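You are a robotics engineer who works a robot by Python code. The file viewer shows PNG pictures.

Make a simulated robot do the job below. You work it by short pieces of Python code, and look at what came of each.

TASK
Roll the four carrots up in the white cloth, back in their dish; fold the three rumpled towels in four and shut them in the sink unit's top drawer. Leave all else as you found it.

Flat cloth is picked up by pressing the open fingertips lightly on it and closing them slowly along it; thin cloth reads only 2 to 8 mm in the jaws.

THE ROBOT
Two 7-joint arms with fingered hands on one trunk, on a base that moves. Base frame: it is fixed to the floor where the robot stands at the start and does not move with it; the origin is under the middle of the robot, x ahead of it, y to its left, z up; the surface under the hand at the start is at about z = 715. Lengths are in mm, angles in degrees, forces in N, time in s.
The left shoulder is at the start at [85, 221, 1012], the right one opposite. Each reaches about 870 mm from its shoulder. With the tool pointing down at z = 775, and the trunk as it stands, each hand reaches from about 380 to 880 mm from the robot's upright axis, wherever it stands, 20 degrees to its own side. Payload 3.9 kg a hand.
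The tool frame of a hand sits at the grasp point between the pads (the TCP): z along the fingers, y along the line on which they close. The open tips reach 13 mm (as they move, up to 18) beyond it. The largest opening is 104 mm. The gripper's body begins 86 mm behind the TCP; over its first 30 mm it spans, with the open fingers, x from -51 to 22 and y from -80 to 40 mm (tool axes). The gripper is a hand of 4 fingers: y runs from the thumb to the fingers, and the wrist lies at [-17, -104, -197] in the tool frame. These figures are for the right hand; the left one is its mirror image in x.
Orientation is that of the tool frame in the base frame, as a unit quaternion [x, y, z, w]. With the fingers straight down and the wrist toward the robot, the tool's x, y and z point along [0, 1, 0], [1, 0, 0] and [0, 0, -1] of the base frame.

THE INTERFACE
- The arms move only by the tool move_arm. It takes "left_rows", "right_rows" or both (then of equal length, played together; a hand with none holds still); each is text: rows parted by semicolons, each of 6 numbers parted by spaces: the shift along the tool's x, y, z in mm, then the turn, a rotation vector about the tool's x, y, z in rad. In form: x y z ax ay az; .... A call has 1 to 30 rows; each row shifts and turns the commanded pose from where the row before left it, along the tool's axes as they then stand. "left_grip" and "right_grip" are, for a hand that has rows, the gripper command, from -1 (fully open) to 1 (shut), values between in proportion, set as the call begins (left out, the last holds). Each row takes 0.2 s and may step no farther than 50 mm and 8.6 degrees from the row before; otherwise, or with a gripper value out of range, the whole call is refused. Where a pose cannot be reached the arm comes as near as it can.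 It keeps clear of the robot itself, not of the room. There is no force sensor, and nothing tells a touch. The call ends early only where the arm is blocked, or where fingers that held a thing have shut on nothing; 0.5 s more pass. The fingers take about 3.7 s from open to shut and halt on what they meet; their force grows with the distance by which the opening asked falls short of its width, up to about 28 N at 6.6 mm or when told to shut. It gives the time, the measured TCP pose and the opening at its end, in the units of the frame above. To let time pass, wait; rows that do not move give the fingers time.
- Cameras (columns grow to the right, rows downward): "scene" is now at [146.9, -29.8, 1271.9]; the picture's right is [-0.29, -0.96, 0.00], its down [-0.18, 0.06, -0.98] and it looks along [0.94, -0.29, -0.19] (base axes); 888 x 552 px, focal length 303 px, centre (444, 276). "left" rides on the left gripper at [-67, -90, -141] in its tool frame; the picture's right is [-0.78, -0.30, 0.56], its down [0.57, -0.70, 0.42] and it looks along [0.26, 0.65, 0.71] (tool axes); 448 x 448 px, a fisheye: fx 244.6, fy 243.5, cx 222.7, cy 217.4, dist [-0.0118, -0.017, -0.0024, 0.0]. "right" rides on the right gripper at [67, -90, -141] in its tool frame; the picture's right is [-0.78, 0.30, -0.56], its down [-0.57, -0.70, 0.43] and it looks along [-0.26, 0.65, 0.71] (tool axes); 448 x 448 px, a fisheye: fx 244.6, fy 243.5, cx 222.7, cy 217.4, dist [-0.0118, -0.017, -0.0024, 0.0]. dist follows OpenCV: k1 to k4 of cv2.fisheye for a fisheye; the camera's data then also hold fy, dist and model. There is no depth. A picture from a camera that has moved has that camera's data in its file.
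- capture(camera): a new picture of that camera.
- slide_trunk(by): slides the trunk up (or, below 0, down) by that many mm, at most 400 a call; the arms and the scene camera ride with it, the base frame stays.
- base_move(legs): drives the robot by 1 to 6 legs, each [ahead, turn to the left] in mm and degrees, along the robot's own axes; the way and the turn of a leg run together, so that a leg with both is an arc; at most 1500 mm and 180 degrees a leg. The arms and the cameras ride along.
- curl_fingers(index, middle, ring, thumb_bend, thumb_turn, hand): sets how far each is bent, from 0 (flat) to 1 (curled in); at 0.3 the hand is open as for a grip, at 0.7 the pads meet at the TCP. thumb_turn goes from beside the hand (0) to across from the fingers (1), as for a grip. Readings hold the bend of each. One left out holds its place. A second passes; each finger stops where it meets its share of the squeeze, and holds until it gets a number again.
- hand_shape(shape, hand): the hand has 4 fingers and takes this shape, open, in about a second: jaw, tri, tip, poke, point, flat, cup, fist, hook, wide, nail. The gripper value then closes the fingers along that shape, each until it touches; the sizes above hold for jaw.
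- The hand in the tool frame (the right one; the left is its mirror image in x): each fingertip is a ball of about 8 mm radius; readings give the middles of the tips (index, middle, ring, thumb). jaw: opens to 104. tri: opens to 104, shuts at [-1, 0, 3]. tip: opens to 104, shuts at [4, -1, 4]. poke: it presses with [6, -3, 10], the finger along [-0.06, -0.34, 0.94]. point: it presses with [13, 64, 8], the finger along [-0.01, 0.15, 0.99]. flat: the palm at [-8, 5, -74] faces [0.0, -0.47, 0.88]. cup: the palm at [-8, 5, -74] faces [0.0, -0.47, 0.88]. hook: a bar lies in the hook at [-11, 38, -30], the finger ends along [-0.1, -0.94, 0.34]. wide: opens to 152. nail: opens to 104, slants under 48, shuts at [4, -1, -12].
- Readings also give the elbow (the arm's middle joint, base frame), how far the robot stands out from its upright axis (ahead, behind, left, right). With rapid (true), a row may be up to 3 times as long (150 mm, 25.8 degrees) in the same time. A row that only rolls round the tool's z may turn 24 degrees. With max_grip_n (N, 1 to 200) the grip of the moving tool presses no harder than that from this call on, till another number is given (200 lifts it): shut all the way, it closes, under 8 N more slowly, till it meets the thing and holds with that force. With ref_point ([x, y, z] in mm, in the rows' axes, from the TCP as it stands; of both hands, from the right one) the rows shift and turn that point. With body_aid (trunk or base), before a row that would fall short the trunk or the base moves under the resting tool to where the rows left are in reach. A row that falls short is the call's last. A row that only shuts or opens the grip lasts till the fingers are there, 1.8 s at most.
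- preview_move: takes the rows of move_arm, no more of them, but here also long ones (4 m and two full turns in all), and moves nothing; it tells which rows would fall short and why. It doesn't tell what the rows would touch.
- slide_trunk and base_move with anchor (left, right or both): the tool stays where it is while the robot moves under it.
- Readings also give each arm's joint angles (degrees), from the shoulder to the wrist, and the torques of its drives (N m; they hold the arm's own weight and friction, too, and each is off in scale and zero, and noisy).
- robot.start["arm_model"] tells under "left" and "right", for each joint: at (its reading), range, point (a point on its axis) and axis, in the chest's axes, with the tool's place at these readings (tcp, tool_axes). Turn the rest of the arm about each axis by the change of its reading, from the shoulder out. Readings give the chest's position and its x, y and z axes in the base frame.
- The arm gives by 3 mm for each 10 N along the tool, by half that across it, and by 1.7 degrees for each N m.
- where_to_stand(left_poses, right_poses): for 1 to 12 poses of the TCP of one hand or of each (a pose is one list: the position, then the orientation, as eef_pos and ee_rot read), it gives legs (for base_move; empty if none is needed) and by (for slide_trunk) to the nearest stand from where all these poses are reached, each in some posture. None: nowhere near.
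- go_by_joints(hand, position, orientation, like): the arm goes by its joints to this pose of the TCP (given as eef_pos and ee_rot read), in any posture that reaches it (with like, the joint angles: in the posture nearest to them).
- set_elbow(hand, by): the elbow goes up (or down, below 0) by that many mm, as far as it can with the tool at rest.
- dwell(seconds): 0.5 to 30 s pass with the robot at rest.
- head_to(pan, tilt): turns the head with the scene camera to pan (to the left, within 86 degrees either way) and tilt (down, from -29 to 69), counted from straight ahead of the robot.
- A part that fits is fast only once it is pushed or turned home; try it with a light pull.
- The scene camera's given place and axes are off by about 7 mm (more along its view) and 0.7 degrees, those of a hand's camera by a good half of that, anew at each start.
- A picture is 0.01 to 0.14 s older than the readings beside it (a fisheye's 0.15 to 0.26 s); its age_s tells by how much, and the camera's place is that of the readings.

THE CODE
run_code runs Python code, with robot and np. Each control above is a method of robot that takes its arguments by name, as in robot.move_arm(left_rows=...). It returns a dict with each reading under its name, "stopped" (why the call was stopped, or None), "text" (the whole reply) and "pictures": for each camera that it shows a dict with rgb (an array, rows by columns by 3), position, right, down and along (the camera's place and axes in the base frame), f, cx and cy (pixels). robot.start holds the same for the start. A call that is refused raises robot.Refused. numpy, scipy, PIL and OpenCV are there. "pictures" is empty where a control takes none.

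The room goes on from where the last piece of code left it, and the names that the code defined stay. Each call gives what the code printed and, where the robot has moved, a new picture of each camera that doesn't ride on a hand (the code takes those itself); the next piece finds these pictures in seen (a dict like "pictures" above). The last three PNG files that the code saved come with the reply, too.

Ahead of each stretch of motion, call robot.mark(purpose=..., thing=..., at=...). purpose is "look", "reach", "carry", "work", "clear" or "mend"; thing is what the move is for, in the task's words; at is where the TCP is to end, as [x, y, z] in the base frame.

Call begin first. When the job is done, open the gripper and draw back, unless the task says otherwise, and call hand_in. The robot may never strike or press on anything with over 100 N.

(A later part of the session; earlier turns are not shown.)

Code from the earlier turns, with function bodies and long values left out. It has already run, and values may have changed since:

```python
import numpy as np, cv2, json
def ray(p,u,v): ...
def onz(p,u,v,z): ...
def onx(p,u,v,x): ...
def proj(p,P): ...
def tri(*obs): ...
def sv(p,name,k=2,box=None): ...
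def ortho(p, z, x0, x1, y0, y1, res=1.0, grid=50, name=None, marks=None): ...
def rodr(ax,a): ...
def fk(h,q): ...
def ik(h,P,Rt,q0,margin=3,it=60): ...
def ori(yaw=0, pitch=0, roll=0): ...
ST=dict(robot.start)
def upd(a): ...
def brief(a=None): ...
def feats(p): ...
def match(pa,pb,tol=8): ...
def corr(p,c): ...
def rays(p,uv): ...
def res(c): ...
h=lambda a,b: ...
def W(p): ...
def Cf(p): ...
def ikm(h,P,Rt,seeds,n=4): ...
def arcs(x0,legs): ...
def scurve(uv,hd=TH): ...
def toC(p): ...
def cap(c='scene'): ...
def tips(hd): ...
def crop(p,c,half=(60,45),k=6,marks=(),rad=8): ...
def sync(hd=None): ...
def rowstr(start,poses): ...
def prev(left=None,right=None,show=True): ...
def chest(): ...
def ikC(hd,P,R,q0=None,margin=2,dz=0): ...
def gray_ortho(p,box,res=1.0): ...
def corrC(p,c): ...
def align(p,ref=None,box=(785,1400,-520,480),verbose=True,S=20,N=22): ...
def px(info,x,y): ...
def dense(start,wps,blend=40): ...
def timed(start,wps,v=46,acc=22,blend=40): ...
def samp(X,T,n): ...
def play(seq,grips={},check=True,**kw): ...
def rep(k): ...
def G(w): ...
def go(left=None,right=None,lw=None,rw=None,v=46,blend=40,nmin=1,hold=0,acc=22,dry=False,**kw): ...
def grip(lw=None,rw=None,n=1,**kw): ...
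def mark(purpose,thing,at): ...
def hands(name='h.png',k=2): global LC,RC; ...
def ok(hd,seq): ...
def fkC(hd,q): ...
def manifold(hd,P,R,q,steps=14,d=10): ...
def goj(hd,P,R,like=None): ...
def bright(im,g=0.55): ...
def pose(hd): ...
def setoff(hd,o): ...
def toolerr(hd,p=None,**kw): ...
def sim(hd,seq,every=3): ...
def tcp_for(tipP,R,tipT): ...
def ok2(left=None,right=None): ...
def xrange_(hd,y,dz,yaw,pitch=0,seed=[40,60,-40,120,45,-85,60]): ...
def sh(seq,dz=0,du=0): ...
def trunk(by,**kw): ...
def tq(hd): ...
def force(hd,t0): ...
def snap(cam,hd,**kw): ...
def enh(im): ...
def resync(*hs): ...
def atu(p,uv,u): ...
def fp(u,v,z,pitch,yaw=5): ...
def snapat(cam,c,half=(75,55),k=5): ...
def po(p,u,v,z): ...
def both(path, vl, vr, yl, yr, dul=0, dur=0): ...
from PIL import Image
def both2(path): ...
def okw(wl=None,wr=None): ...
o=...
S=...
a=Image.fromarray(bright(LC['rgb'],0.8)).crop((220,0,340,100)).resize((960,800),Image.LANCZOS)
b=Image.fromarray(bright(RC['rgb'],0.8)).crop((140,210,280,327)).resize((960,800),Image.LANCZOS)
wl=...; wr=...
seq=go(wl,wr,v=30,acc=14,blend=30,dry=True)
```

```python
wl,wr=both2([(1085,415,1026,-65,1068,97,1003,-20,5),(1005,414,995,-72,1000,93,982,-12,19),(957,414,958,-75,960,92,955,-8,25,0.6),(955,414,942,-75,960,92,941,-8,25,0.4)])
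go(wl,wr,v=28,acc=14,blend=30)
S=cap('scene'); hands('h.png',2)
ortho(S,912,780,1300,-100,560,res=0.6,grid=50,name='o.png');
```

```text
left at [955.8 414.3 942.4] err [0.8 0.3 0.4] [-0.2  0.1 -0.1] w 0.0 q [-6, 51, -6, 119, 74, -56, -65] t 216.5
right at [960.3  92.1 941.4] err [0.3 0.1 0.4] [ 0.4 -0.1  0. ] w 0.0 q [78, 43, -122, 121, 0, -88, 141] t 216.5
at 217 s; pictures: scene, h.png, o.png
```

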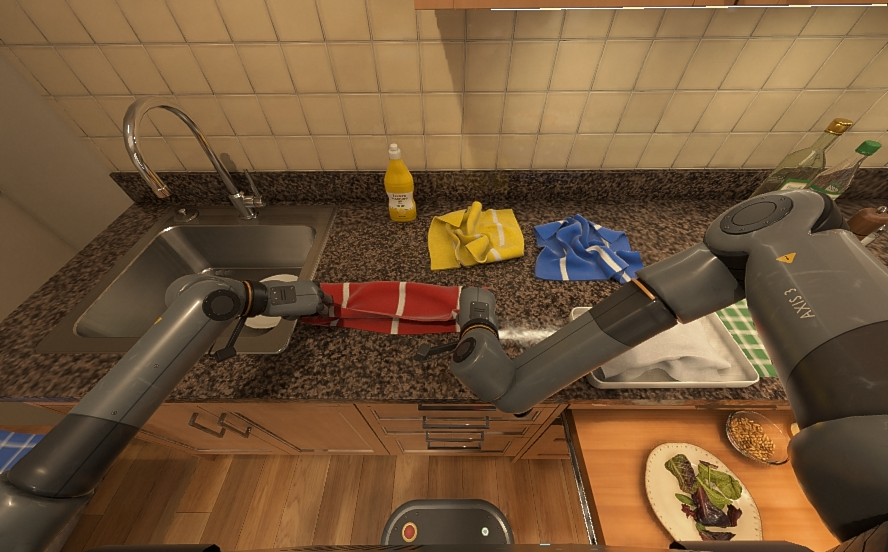

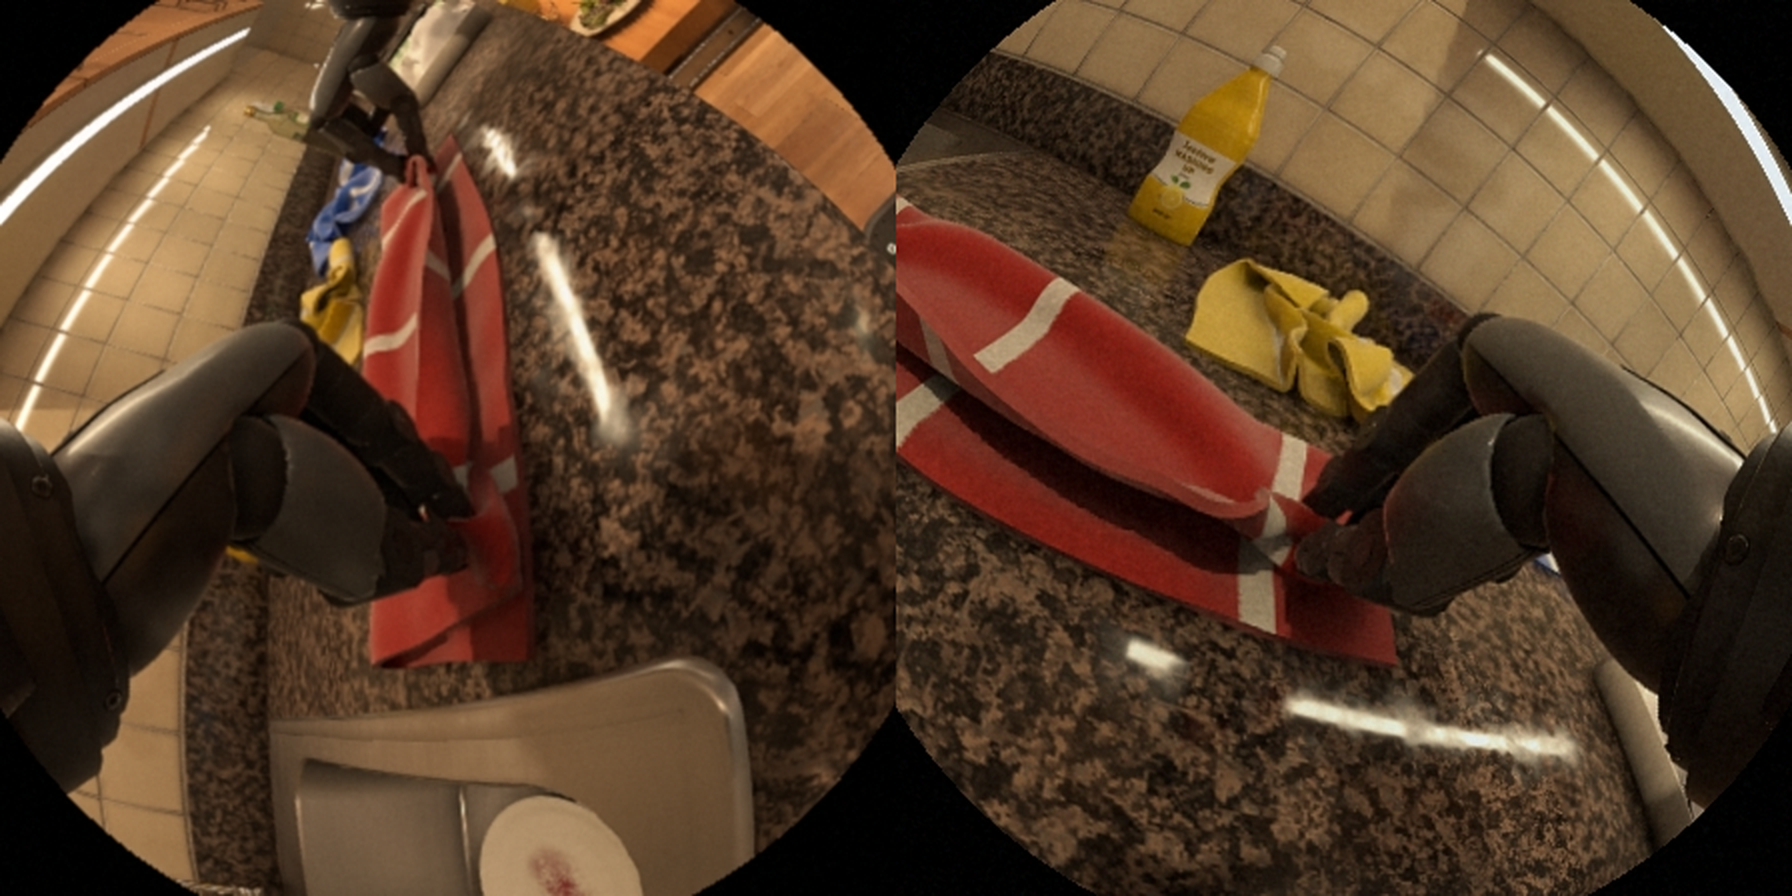

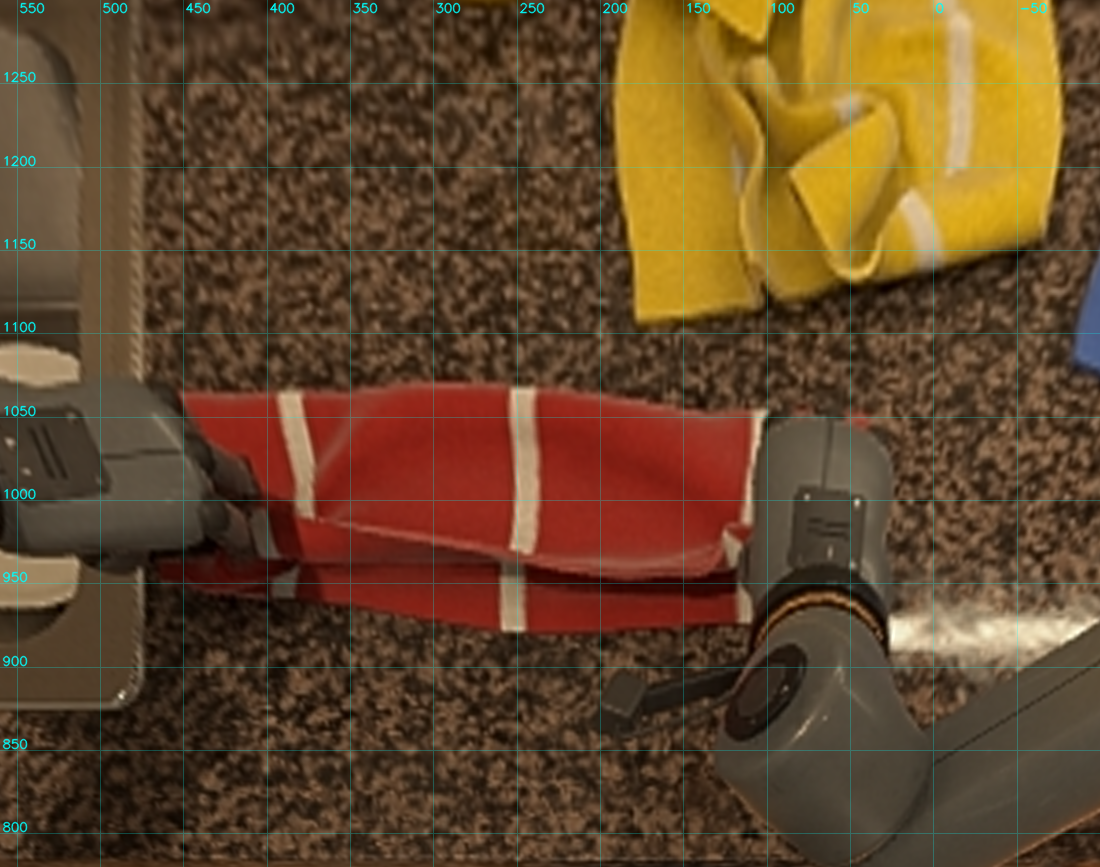

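```python
a=Image.fromarray(bright(LC['rgb'],0.75)).crop((160,55,290,340)).resize((130*4,285*4),Image.LANCZOS)
b=Image.fromarray(bright(RC['rgb'],0.75)).crop((0,75,285,360)).resize((285*4,285*4),Image.LANCZOS)
Image.fromarray(np.hstack([np.array(a),np.array(b)])).save('a.png')
im,info=crop(S,[990,260,912],half=(105,45),k=8); Image.fromarray(enh(im)).save('b.png')
```

```text
at 217 s; pictures: a.png, b.png
```

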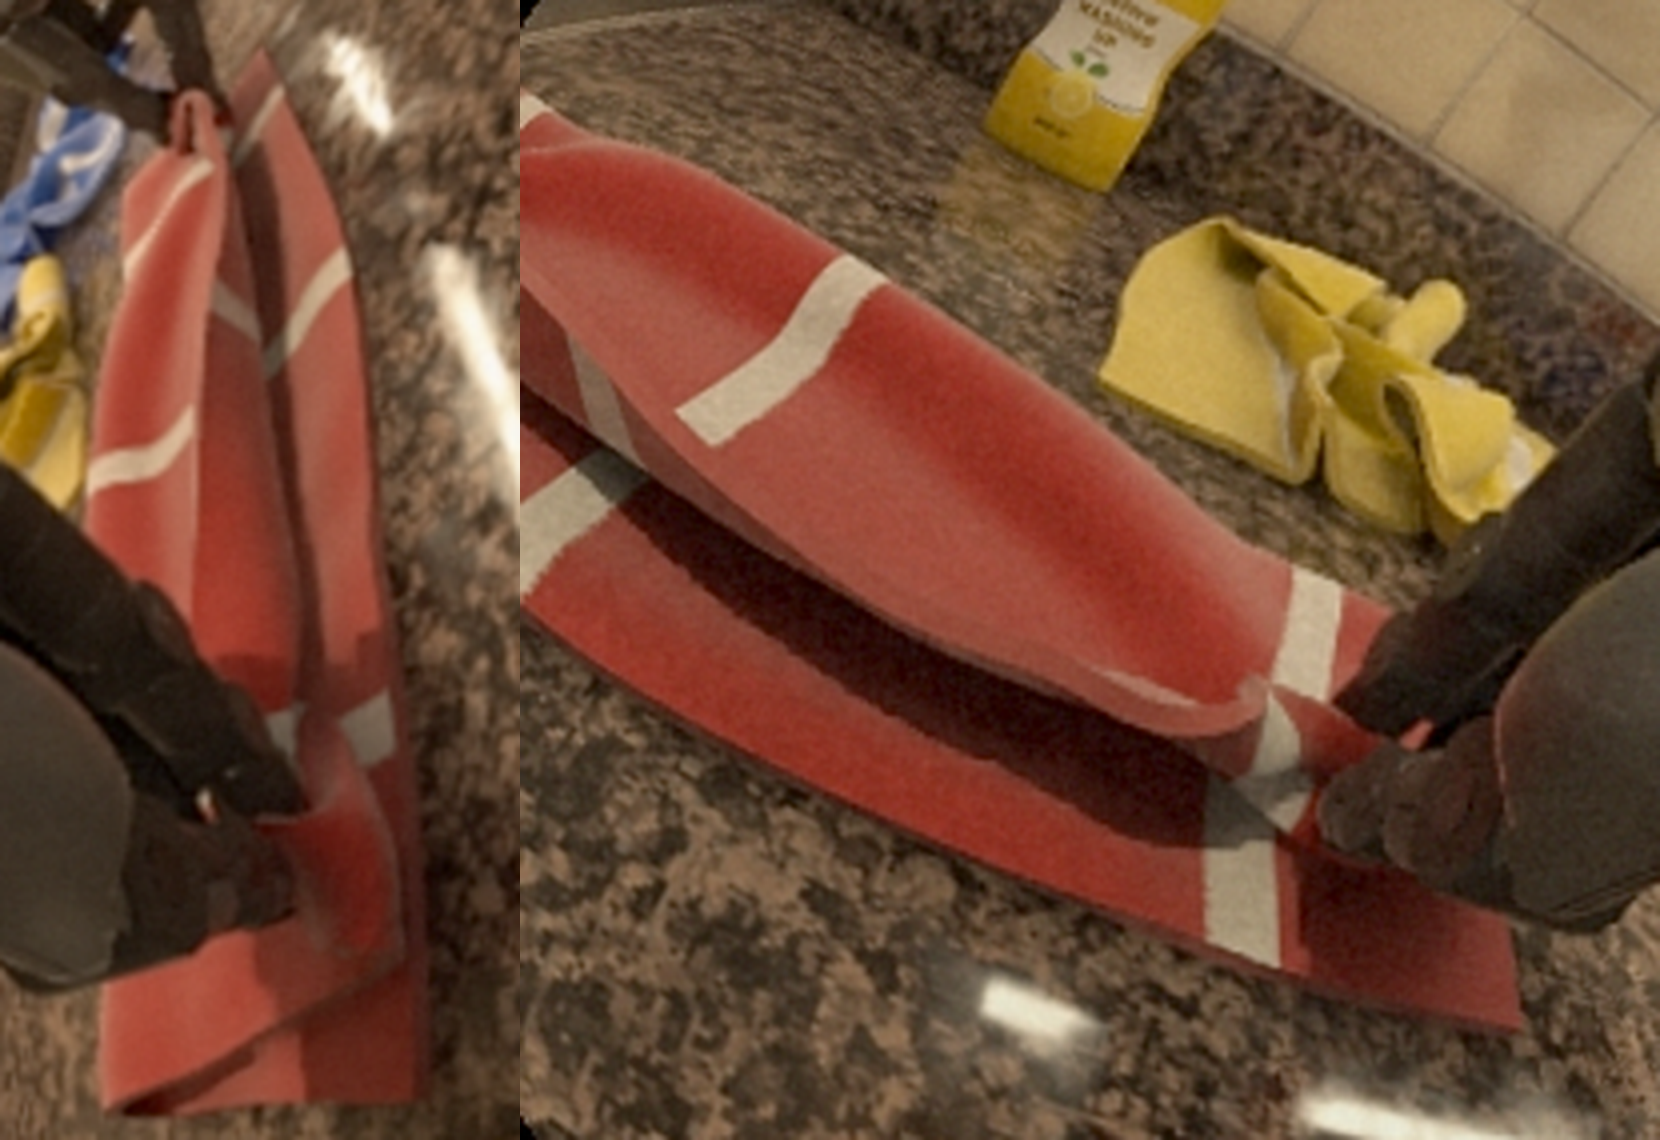

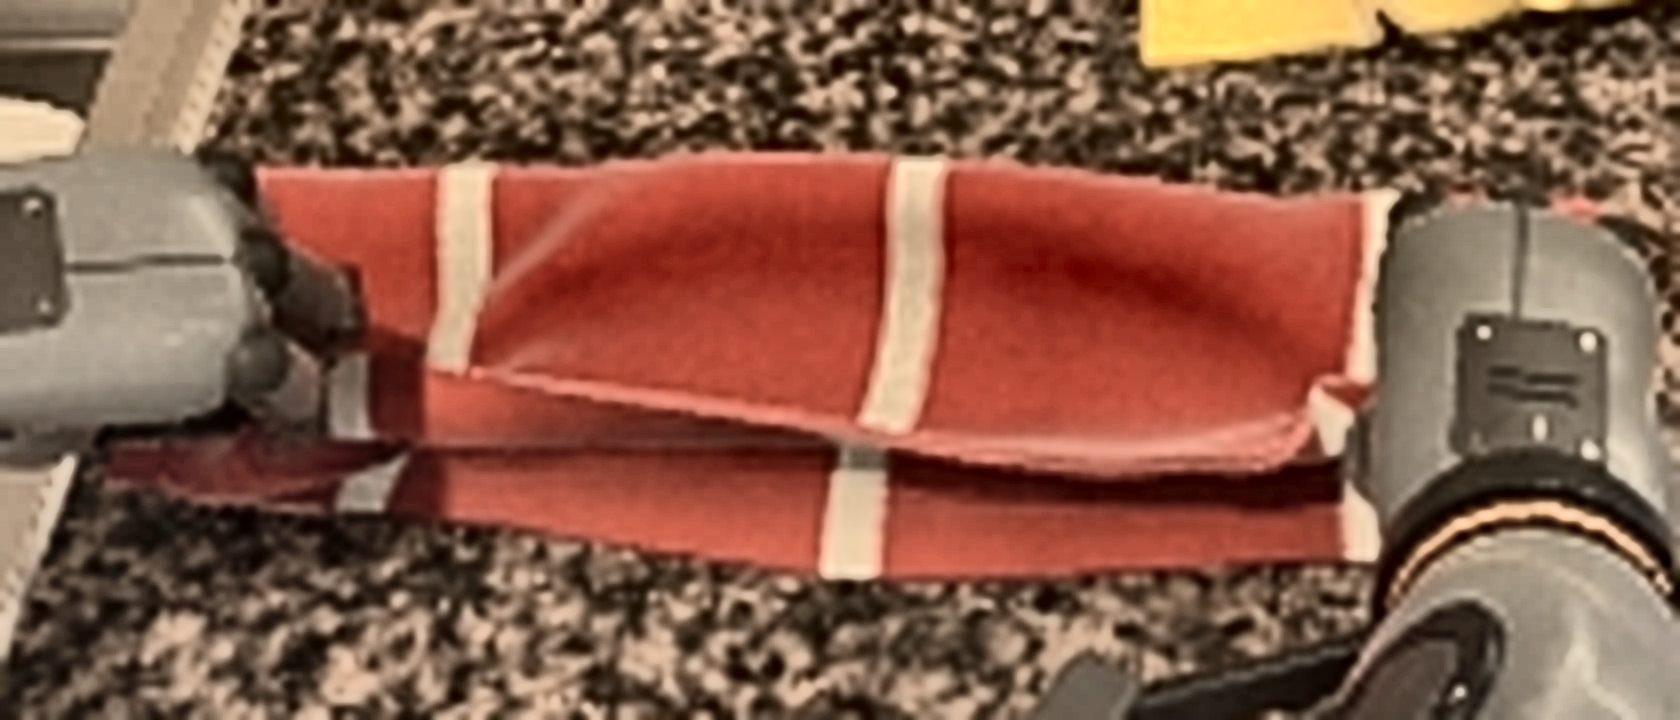

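```python
print(tri(po(S,969,247,912),(RC,44.2,182),(LC,207.5,159.5)))
wl,wr=both2([(973,416,937,-75,963,91,936,-8,25)])
go(wl,wr,v=10,acc=8)
mark('clear','red towel',[965,420,1010])
grip(lw=44,rw=44,n=5)
hands('h0.png',2)
wl,wr=both2([(968,418,965,-75,952,91,965,-8,22,0.5),(960,425,1020,-75,945,70,1020,0,10)])
go(wl,wr,v=26,acc=12,blend=20)
S=cap('scene'); hands('h.png',2)
ortho(S,912,780,1300,-100,560,res=0.6,grid=50,name='o.png');
```

```text
(array([985. , 248.8, 915.2]), [15.1, 7.2, 20.8])
left at [973.4 416.4 937.7] err [0.4 0.4 0.7] [-0.2  0.2 -0.1] w 0.0 q [-2, 50, -8, 116, 75, -56, -66] t 218.2
right at [963.2  91.  936.2] err [ 0.2 -0.   0.2] [ 0.4 -0.1  0. ] w 0.0 q [78, 42, -122, 120, 0, -87, 141] t 218.2
left at [973.6 416.5 937.5] err [0.6 0.5 0.5] [-0.2  0.2 -0.1] w 44.5 q [-2, 50, -8, 116, 75, -56, -66] t 220.1
right at [963.3  90.9 936.4] err [ 0.3 -0.1  0.4] [ 0.4 -0.   0. ] w 44.0 q [78, 42, -122, 120, 0, -87, 141] t 220.1
left at [ 960.6  425.9 1020.2] err [0.6 0.9 0.2] [ 0.   0.1 -0.1] w 44.5 q [9, 58, -4, 116, 87, -75, -51] t 223.5
right at [ 945.2   70.1 1020.2] err [0.2 0.1 0.2] [ 0.2 -0.2  0.1] w 44.4 q [92, 62, -118, 137, 18, -71, 122] t 223.5
at 224 s; pictures: scene, h0.png, h.png, o.png
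```

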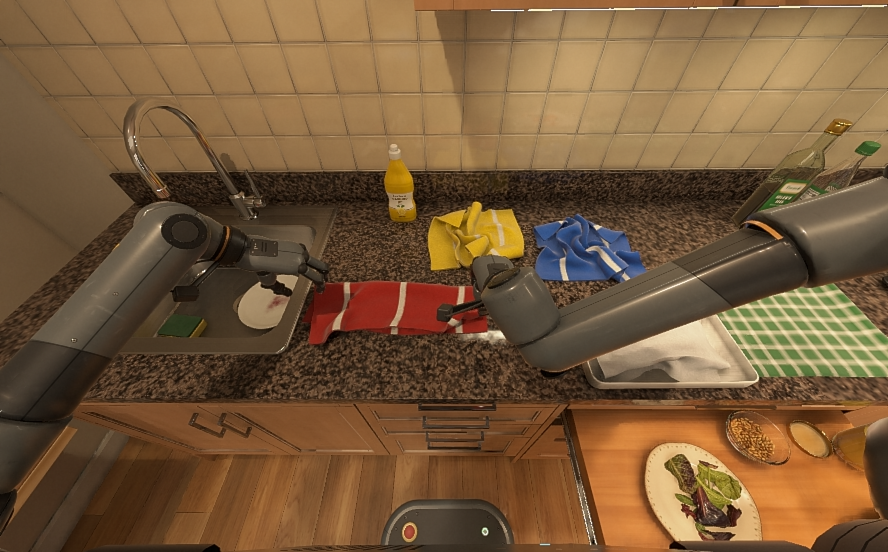

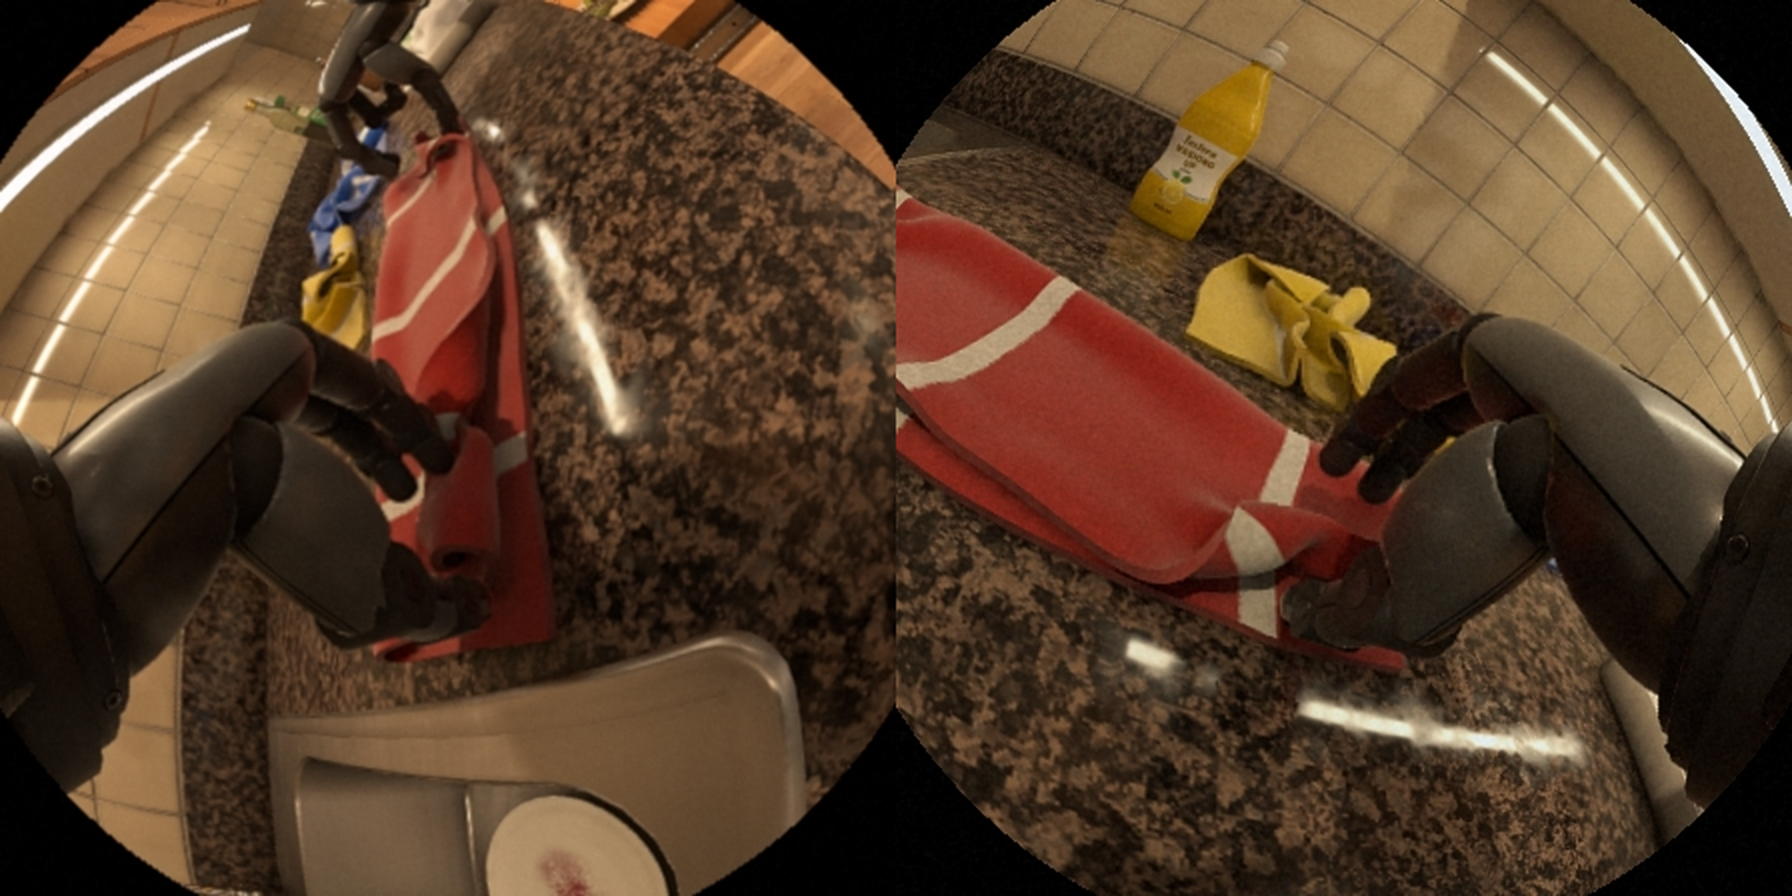

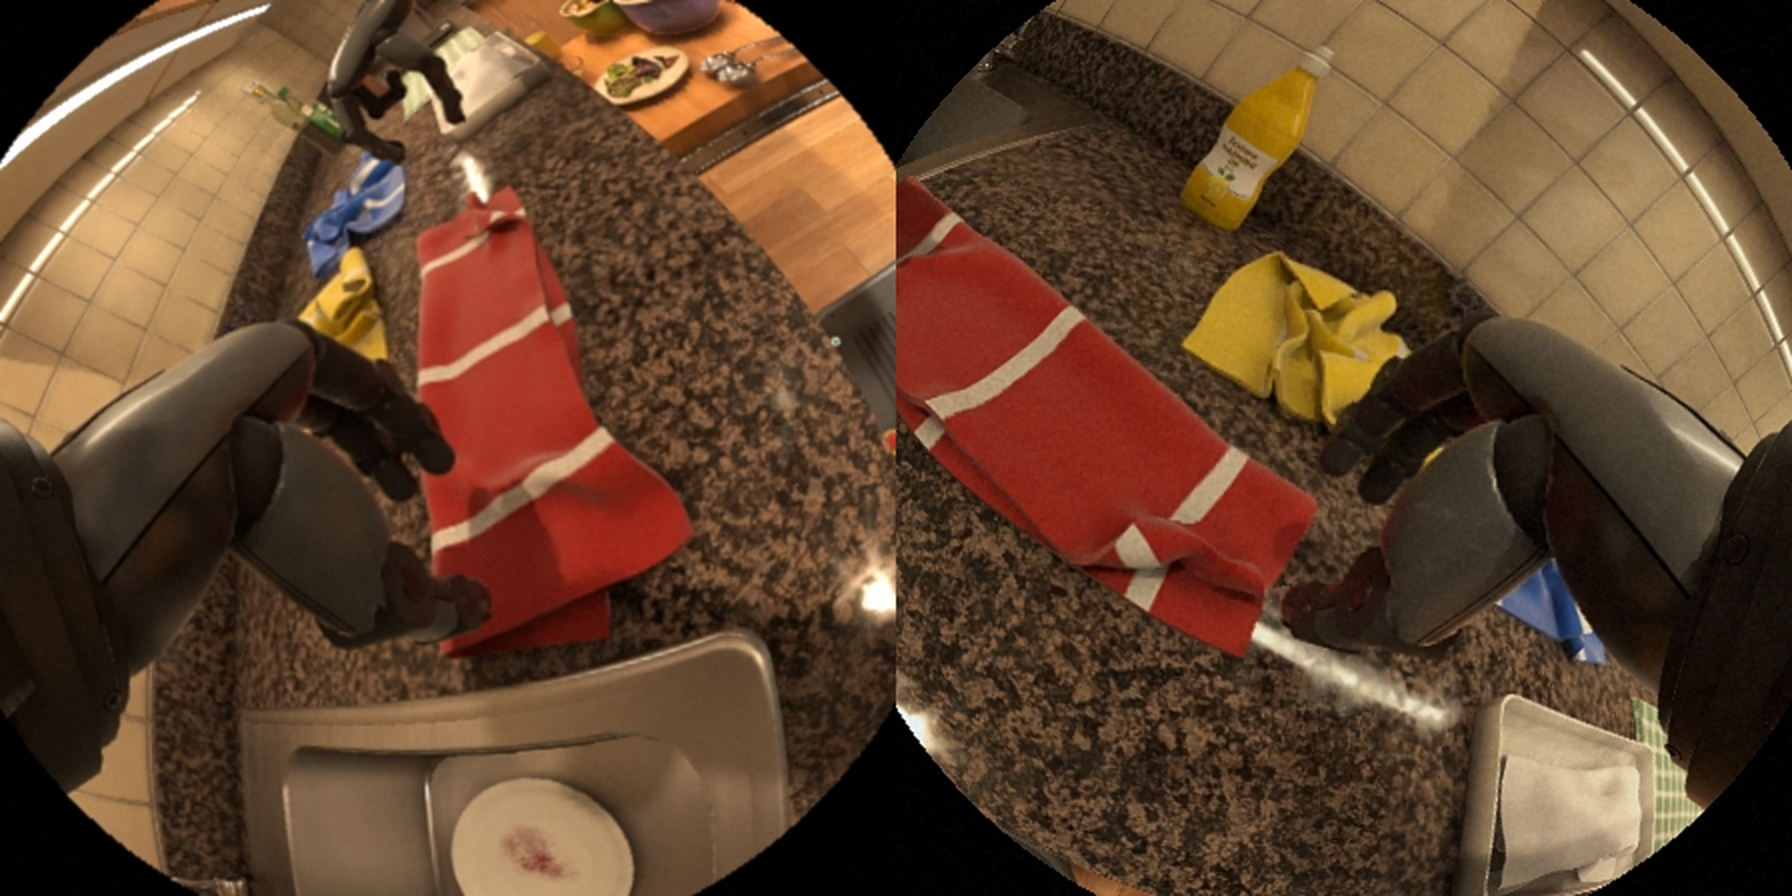

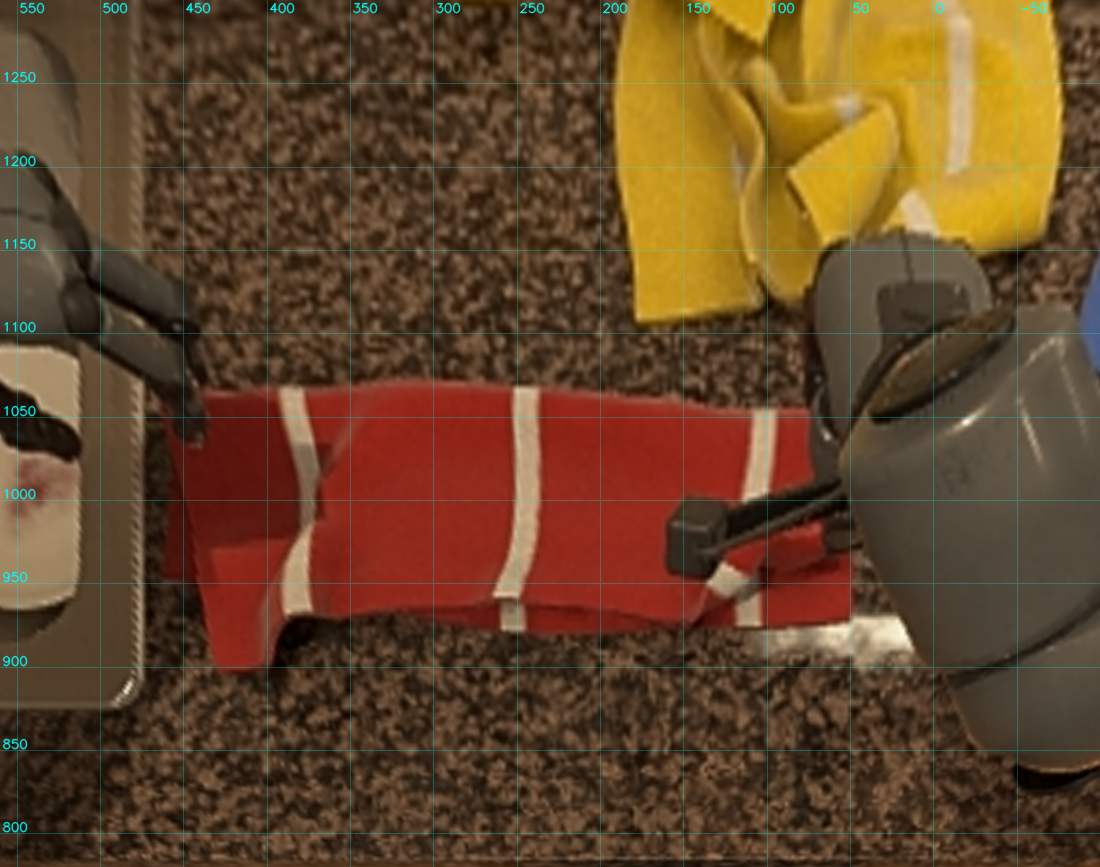

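```python
dl,LA=toolerr('left',LC,box=(785,1400,-100,900)); dr,RA=toolerr('right',RC)
a=bright(ortho(LA,916,870,1090,300,500,res=0.25,grid=25),0.8); b=bright(ortho(RA,916,870,1090,10,230,res=0.25,grid=25),0.8)
Image.fromarray(np.hstack([a,b])).save('a.png')
a=Image.fromarray(bright(LC['rgb'],0.75)).crop((195,80,295,180)).resize((800,800),Image.LANCZOS)
b=Image.fromarray(bright(RC['rgb'],0.75)).crop((70,215,220,340)).resize((960,800),Image.LANCZOS)
Image.fromarray(np.hstack([np.array(a),np.array(b)])).save('b.png')
```

```text
n 89 med 0.09 c [ 0.12  0.38 -0.15 -7.9   3.2  -1.82]
left camera says TCP shift [-8.9  3.2 -2.7] OFF [-6.57413947  4.6306983  -3.21237669]
n 175 med 0.08 c [ 0.02 -0.97  0.39  0.4   0.88 -1.28]
right camera says TCP shift [2.9 1.7 0.6] OFF [4.01771338 2.01023567 1.46764445]
at 224 s; pictures: a.png, b.png
```

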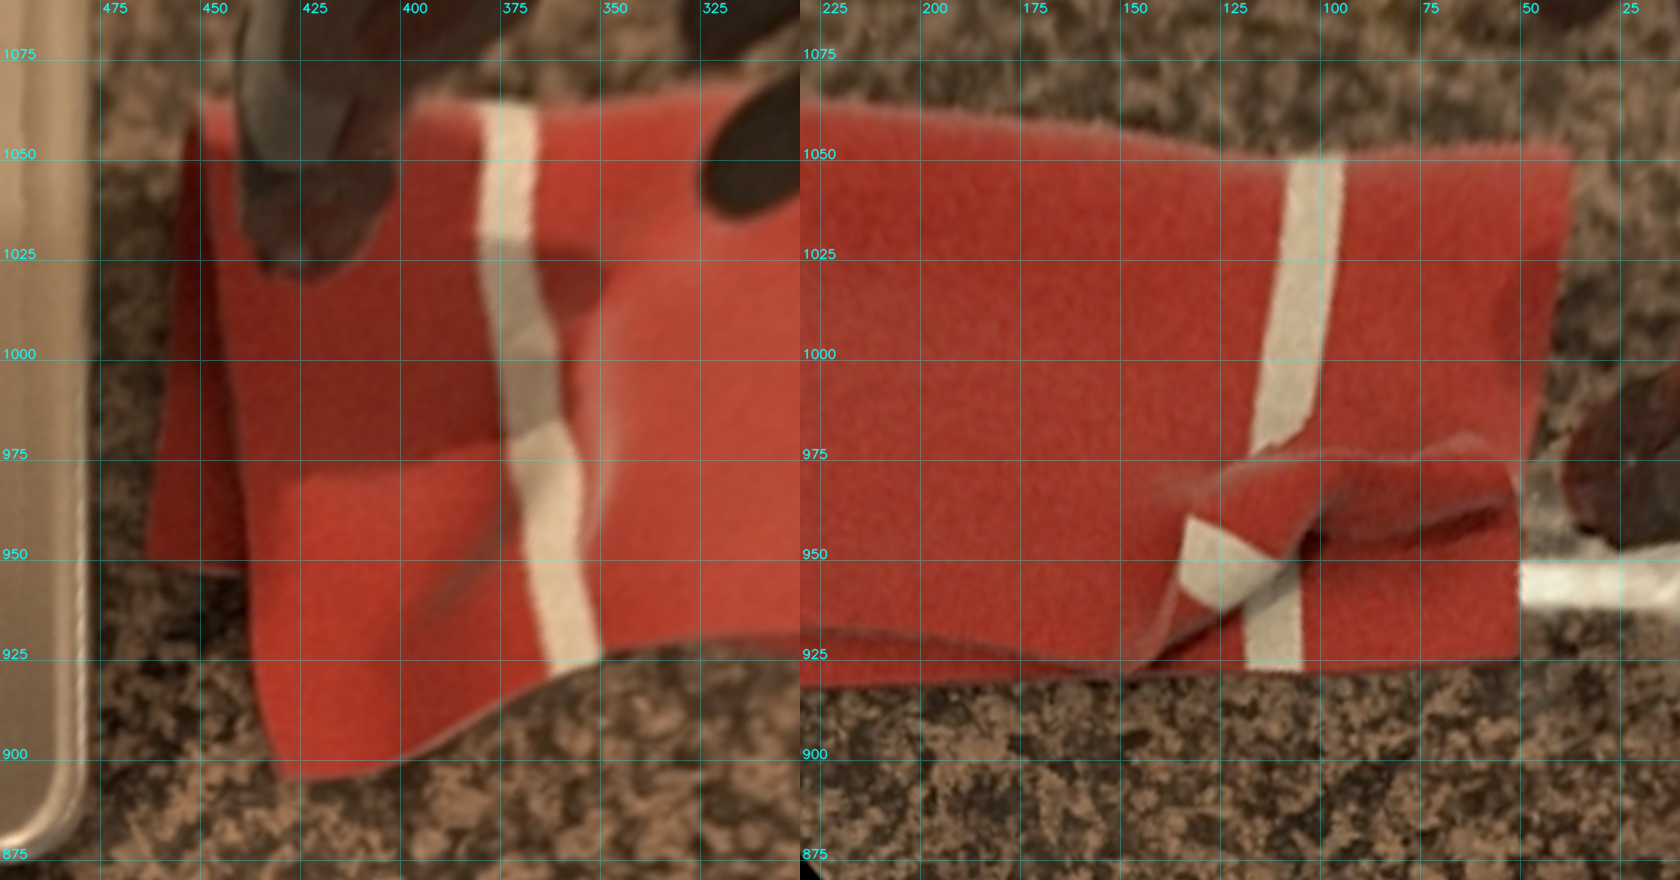

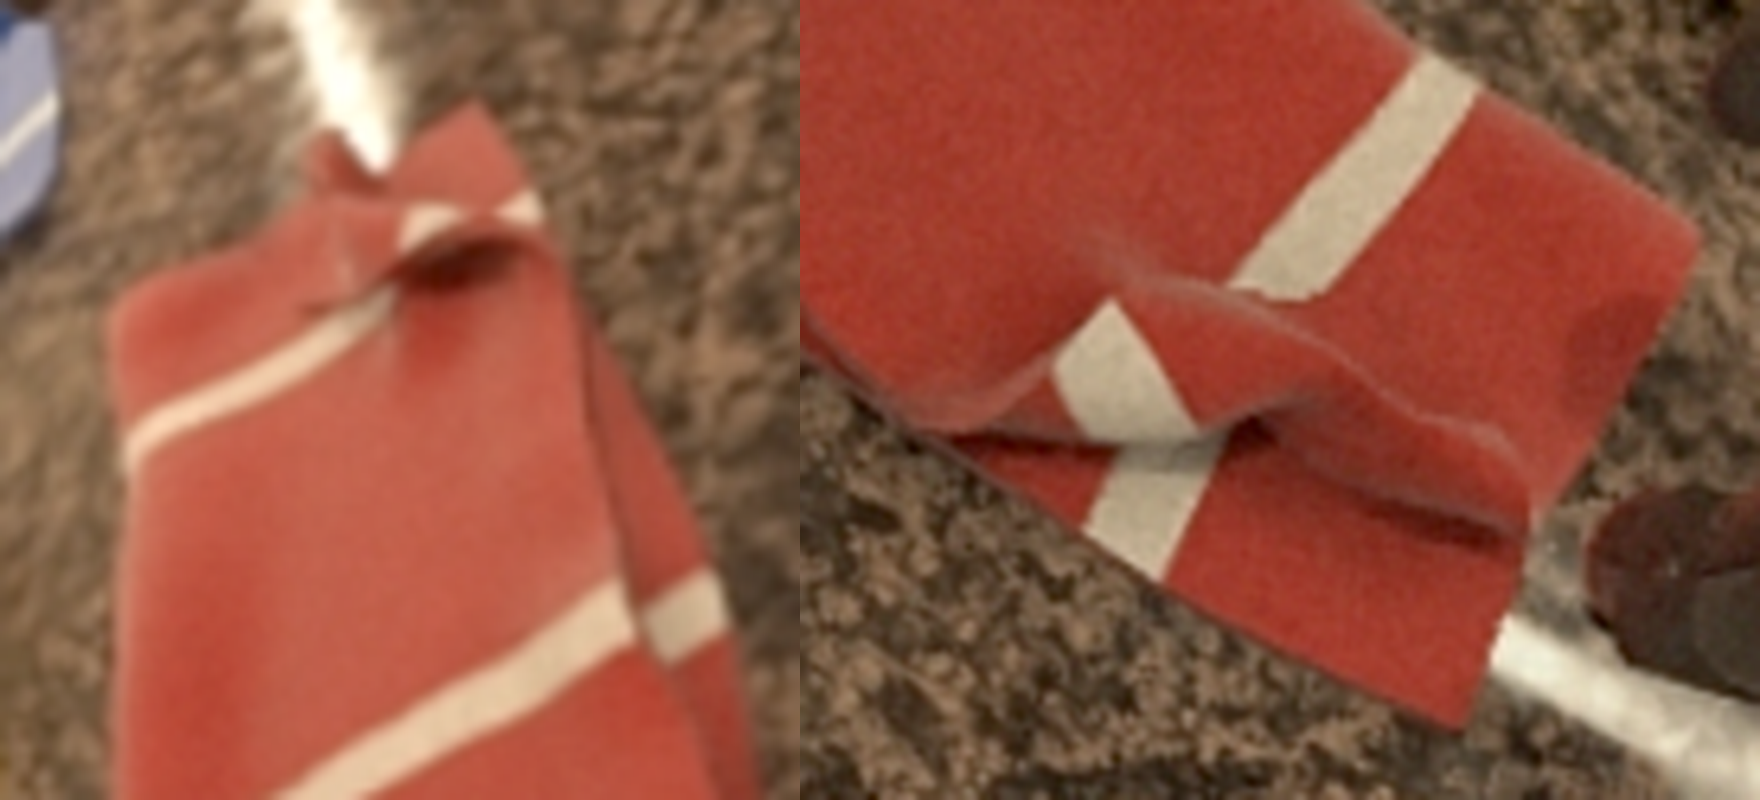

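```python
setoff('left',(-8.5,3.5,-2.9)); setoff('right',(3.2,1.8,0.9))
print(ST['left_fingertips'],ST['right_fingertips'])
FR=np.array(ST['right_fingertips']); FL=np.array(ST['left_fingertips'])
fm=(FR[0]+FR[1])/2
Rr=ori(-8,-12); Rl=ori(-72,0.5)
p0=tcp_for([1004,80,926.5],Rr,fm); p1=tcp_for([915,74,928],Rr,fm)
print(p0,p1,(p0+FR@Rr.T).round())
l0=np.array([1010,417,929.]); print((l0+FL@Rl.T).round())
wl=[(l0+[-8,2,30],Rl),(l0,Rl,0.25)]; wr=[(p0+[-5,0,38],Rr),(p0,Rr,0.25)]
seq=go(wl,wr,v=30,acc=14,blend=20,dry=True); sim('right',seq['right']); print(okw(None,[(p0,Rr),(p1,Rr)]))
```

```text
[[-10.5, 30.0, 3.8], [11.2, 29.6, 3.7], [30.4, -6.9, -54.1], [-0.1, -30.9, 3.1]] [[9.2, 30.1, 3.5], [-11.3, 29.6, 3.7], [-30.0, -8.1, -53.1], [-0.5, -31.1, 3.3]]
[975.97377385  84.99914817 936.22749533] [886.97377385  78.99914817 937.72749533] [[1006.   90.  927.]
 [1002.   70.  926.]
 [ 975.   55.  990.]
 [ 945.   89.  939.]]
[[1009.  385.  925.]
 [1030.  392.  926.]
 [1037.  433.  983.]
 [1000.  446.  926.]]
11 rows: ['every row is in reach', 'left fingertips at the last pose, as now bent (base frame): [[1051.0, 283.0, 929.0], [1071.0, 288.0, 929.0], [1082.0, 328.0, 986.0], [1047.0, 345.0, 929.0]]']
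right [ 946.   71. 1016.] [  92   61 -117  136   21  -70  121] 0.3 elb [ 777. -251. 1363.]
right [962.  80. 989.] [  93   56 -113  127   43  -63  115] 0.0 elb [ 793. -228. 1364.]
right [972.  85. 965.] [  92   52 -111  120   53  -60  110] 0.1 elb [ 803. -211. 1354.]
right [975.  85. 943.] [  89   50 -112  117   51  -59  111] 0.1 elb [ 808. -206. 1341.]
right [976.  85. 936.] [  89   49 -113  116   50  -58  111] 0.1 elb [ 809. -205. 1337.]
OK
at 224 s; pictures: scene
```

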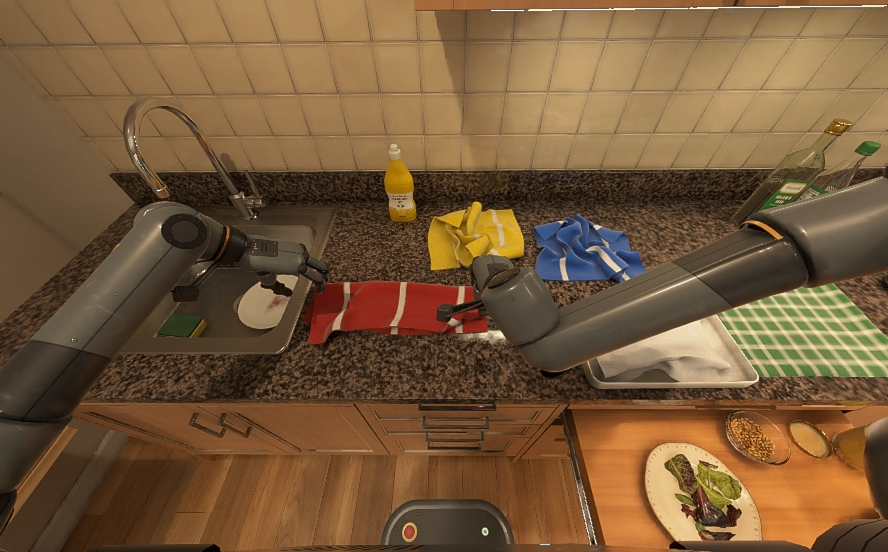

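```python
mark('work','red towel',[1000,400,926])
l0=np.array([1000,400,925.5])
wl=[(l0+[-8,2,30],Rl),(l0,Rl,0.22)]; wr=[(p0+[-5,0,38],Rr),(p0,Rr,0.25)]
go(wl,wr,v=30,acc=14,blend=20)
hands('h.png',2)
```

```text
left at [1000.6  400.8  927.2] err [0.6 0.8 1.7] [ 0.2 -0.  -0.2] w 44.7 q [21, 48, -19, 95, 82, -74, -52] t 226.2
right at [975.5  84.9 936.5] err [-0.5 -0.1  0.3] [ 0.1 -0.3 -0.2] w 44.4 q [88, 50, -112, 116, 50, -59, 112] t 226.2
at 226 s; pictures: scene, h.png
```

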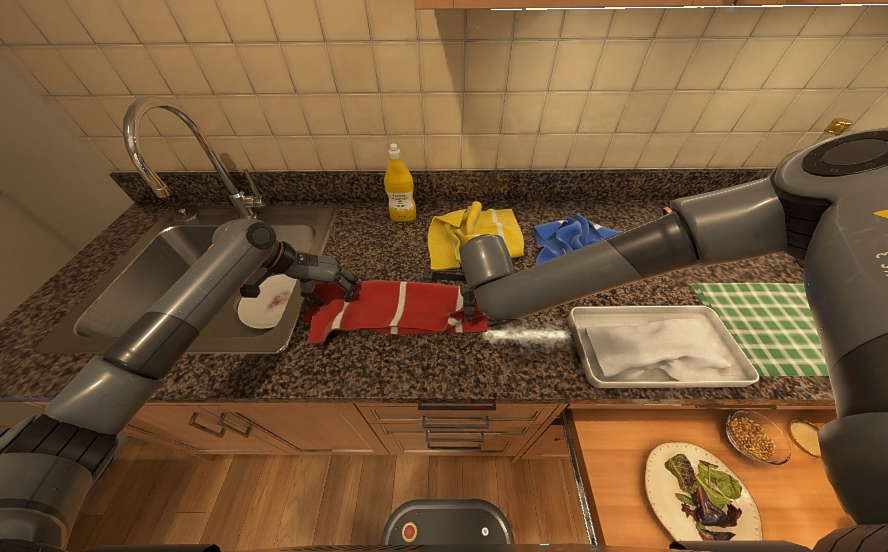

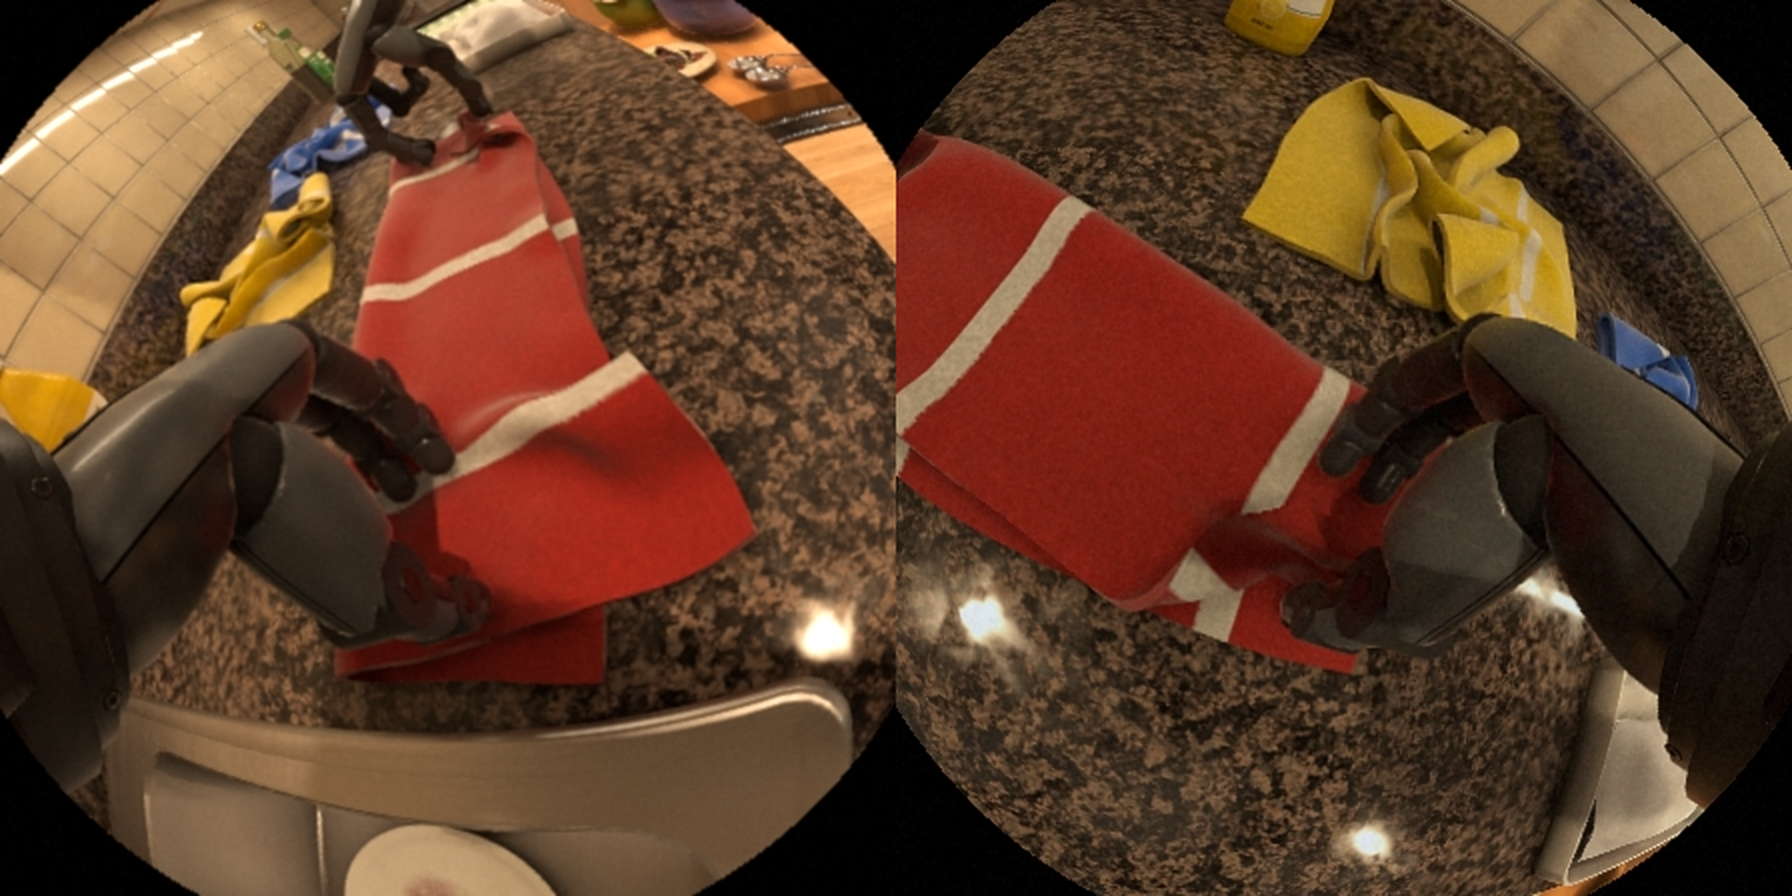

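```python
wl=[(l0+[44,12,0.3],ori(-80,0.5))]; wr=[(p1,Rr)]
go(wl,wr,v=12,acc=8)
S=cap('scene'); hands('h.png',2)
ortho(S,912,780,1300,-100,560,res=0.6,grid=50,name='o.png');
```

```text
left at [1044.   411.7  927.8] err [ 0.  -0.3  2. ] [0.  0.1 0.1] w 44.1 q [33, 44, -22, 78, 85, -80, -65] t 228.6
right at [887.   78.5 937.8] err [ 0.  -0.5  0.1] [ 0.  -0.4 -0.2] w 44.4 q [87, 54, -115, 132, 40, -66, 123] t 228.6
at 229 s; pictures: scene, h.png, o.png
```

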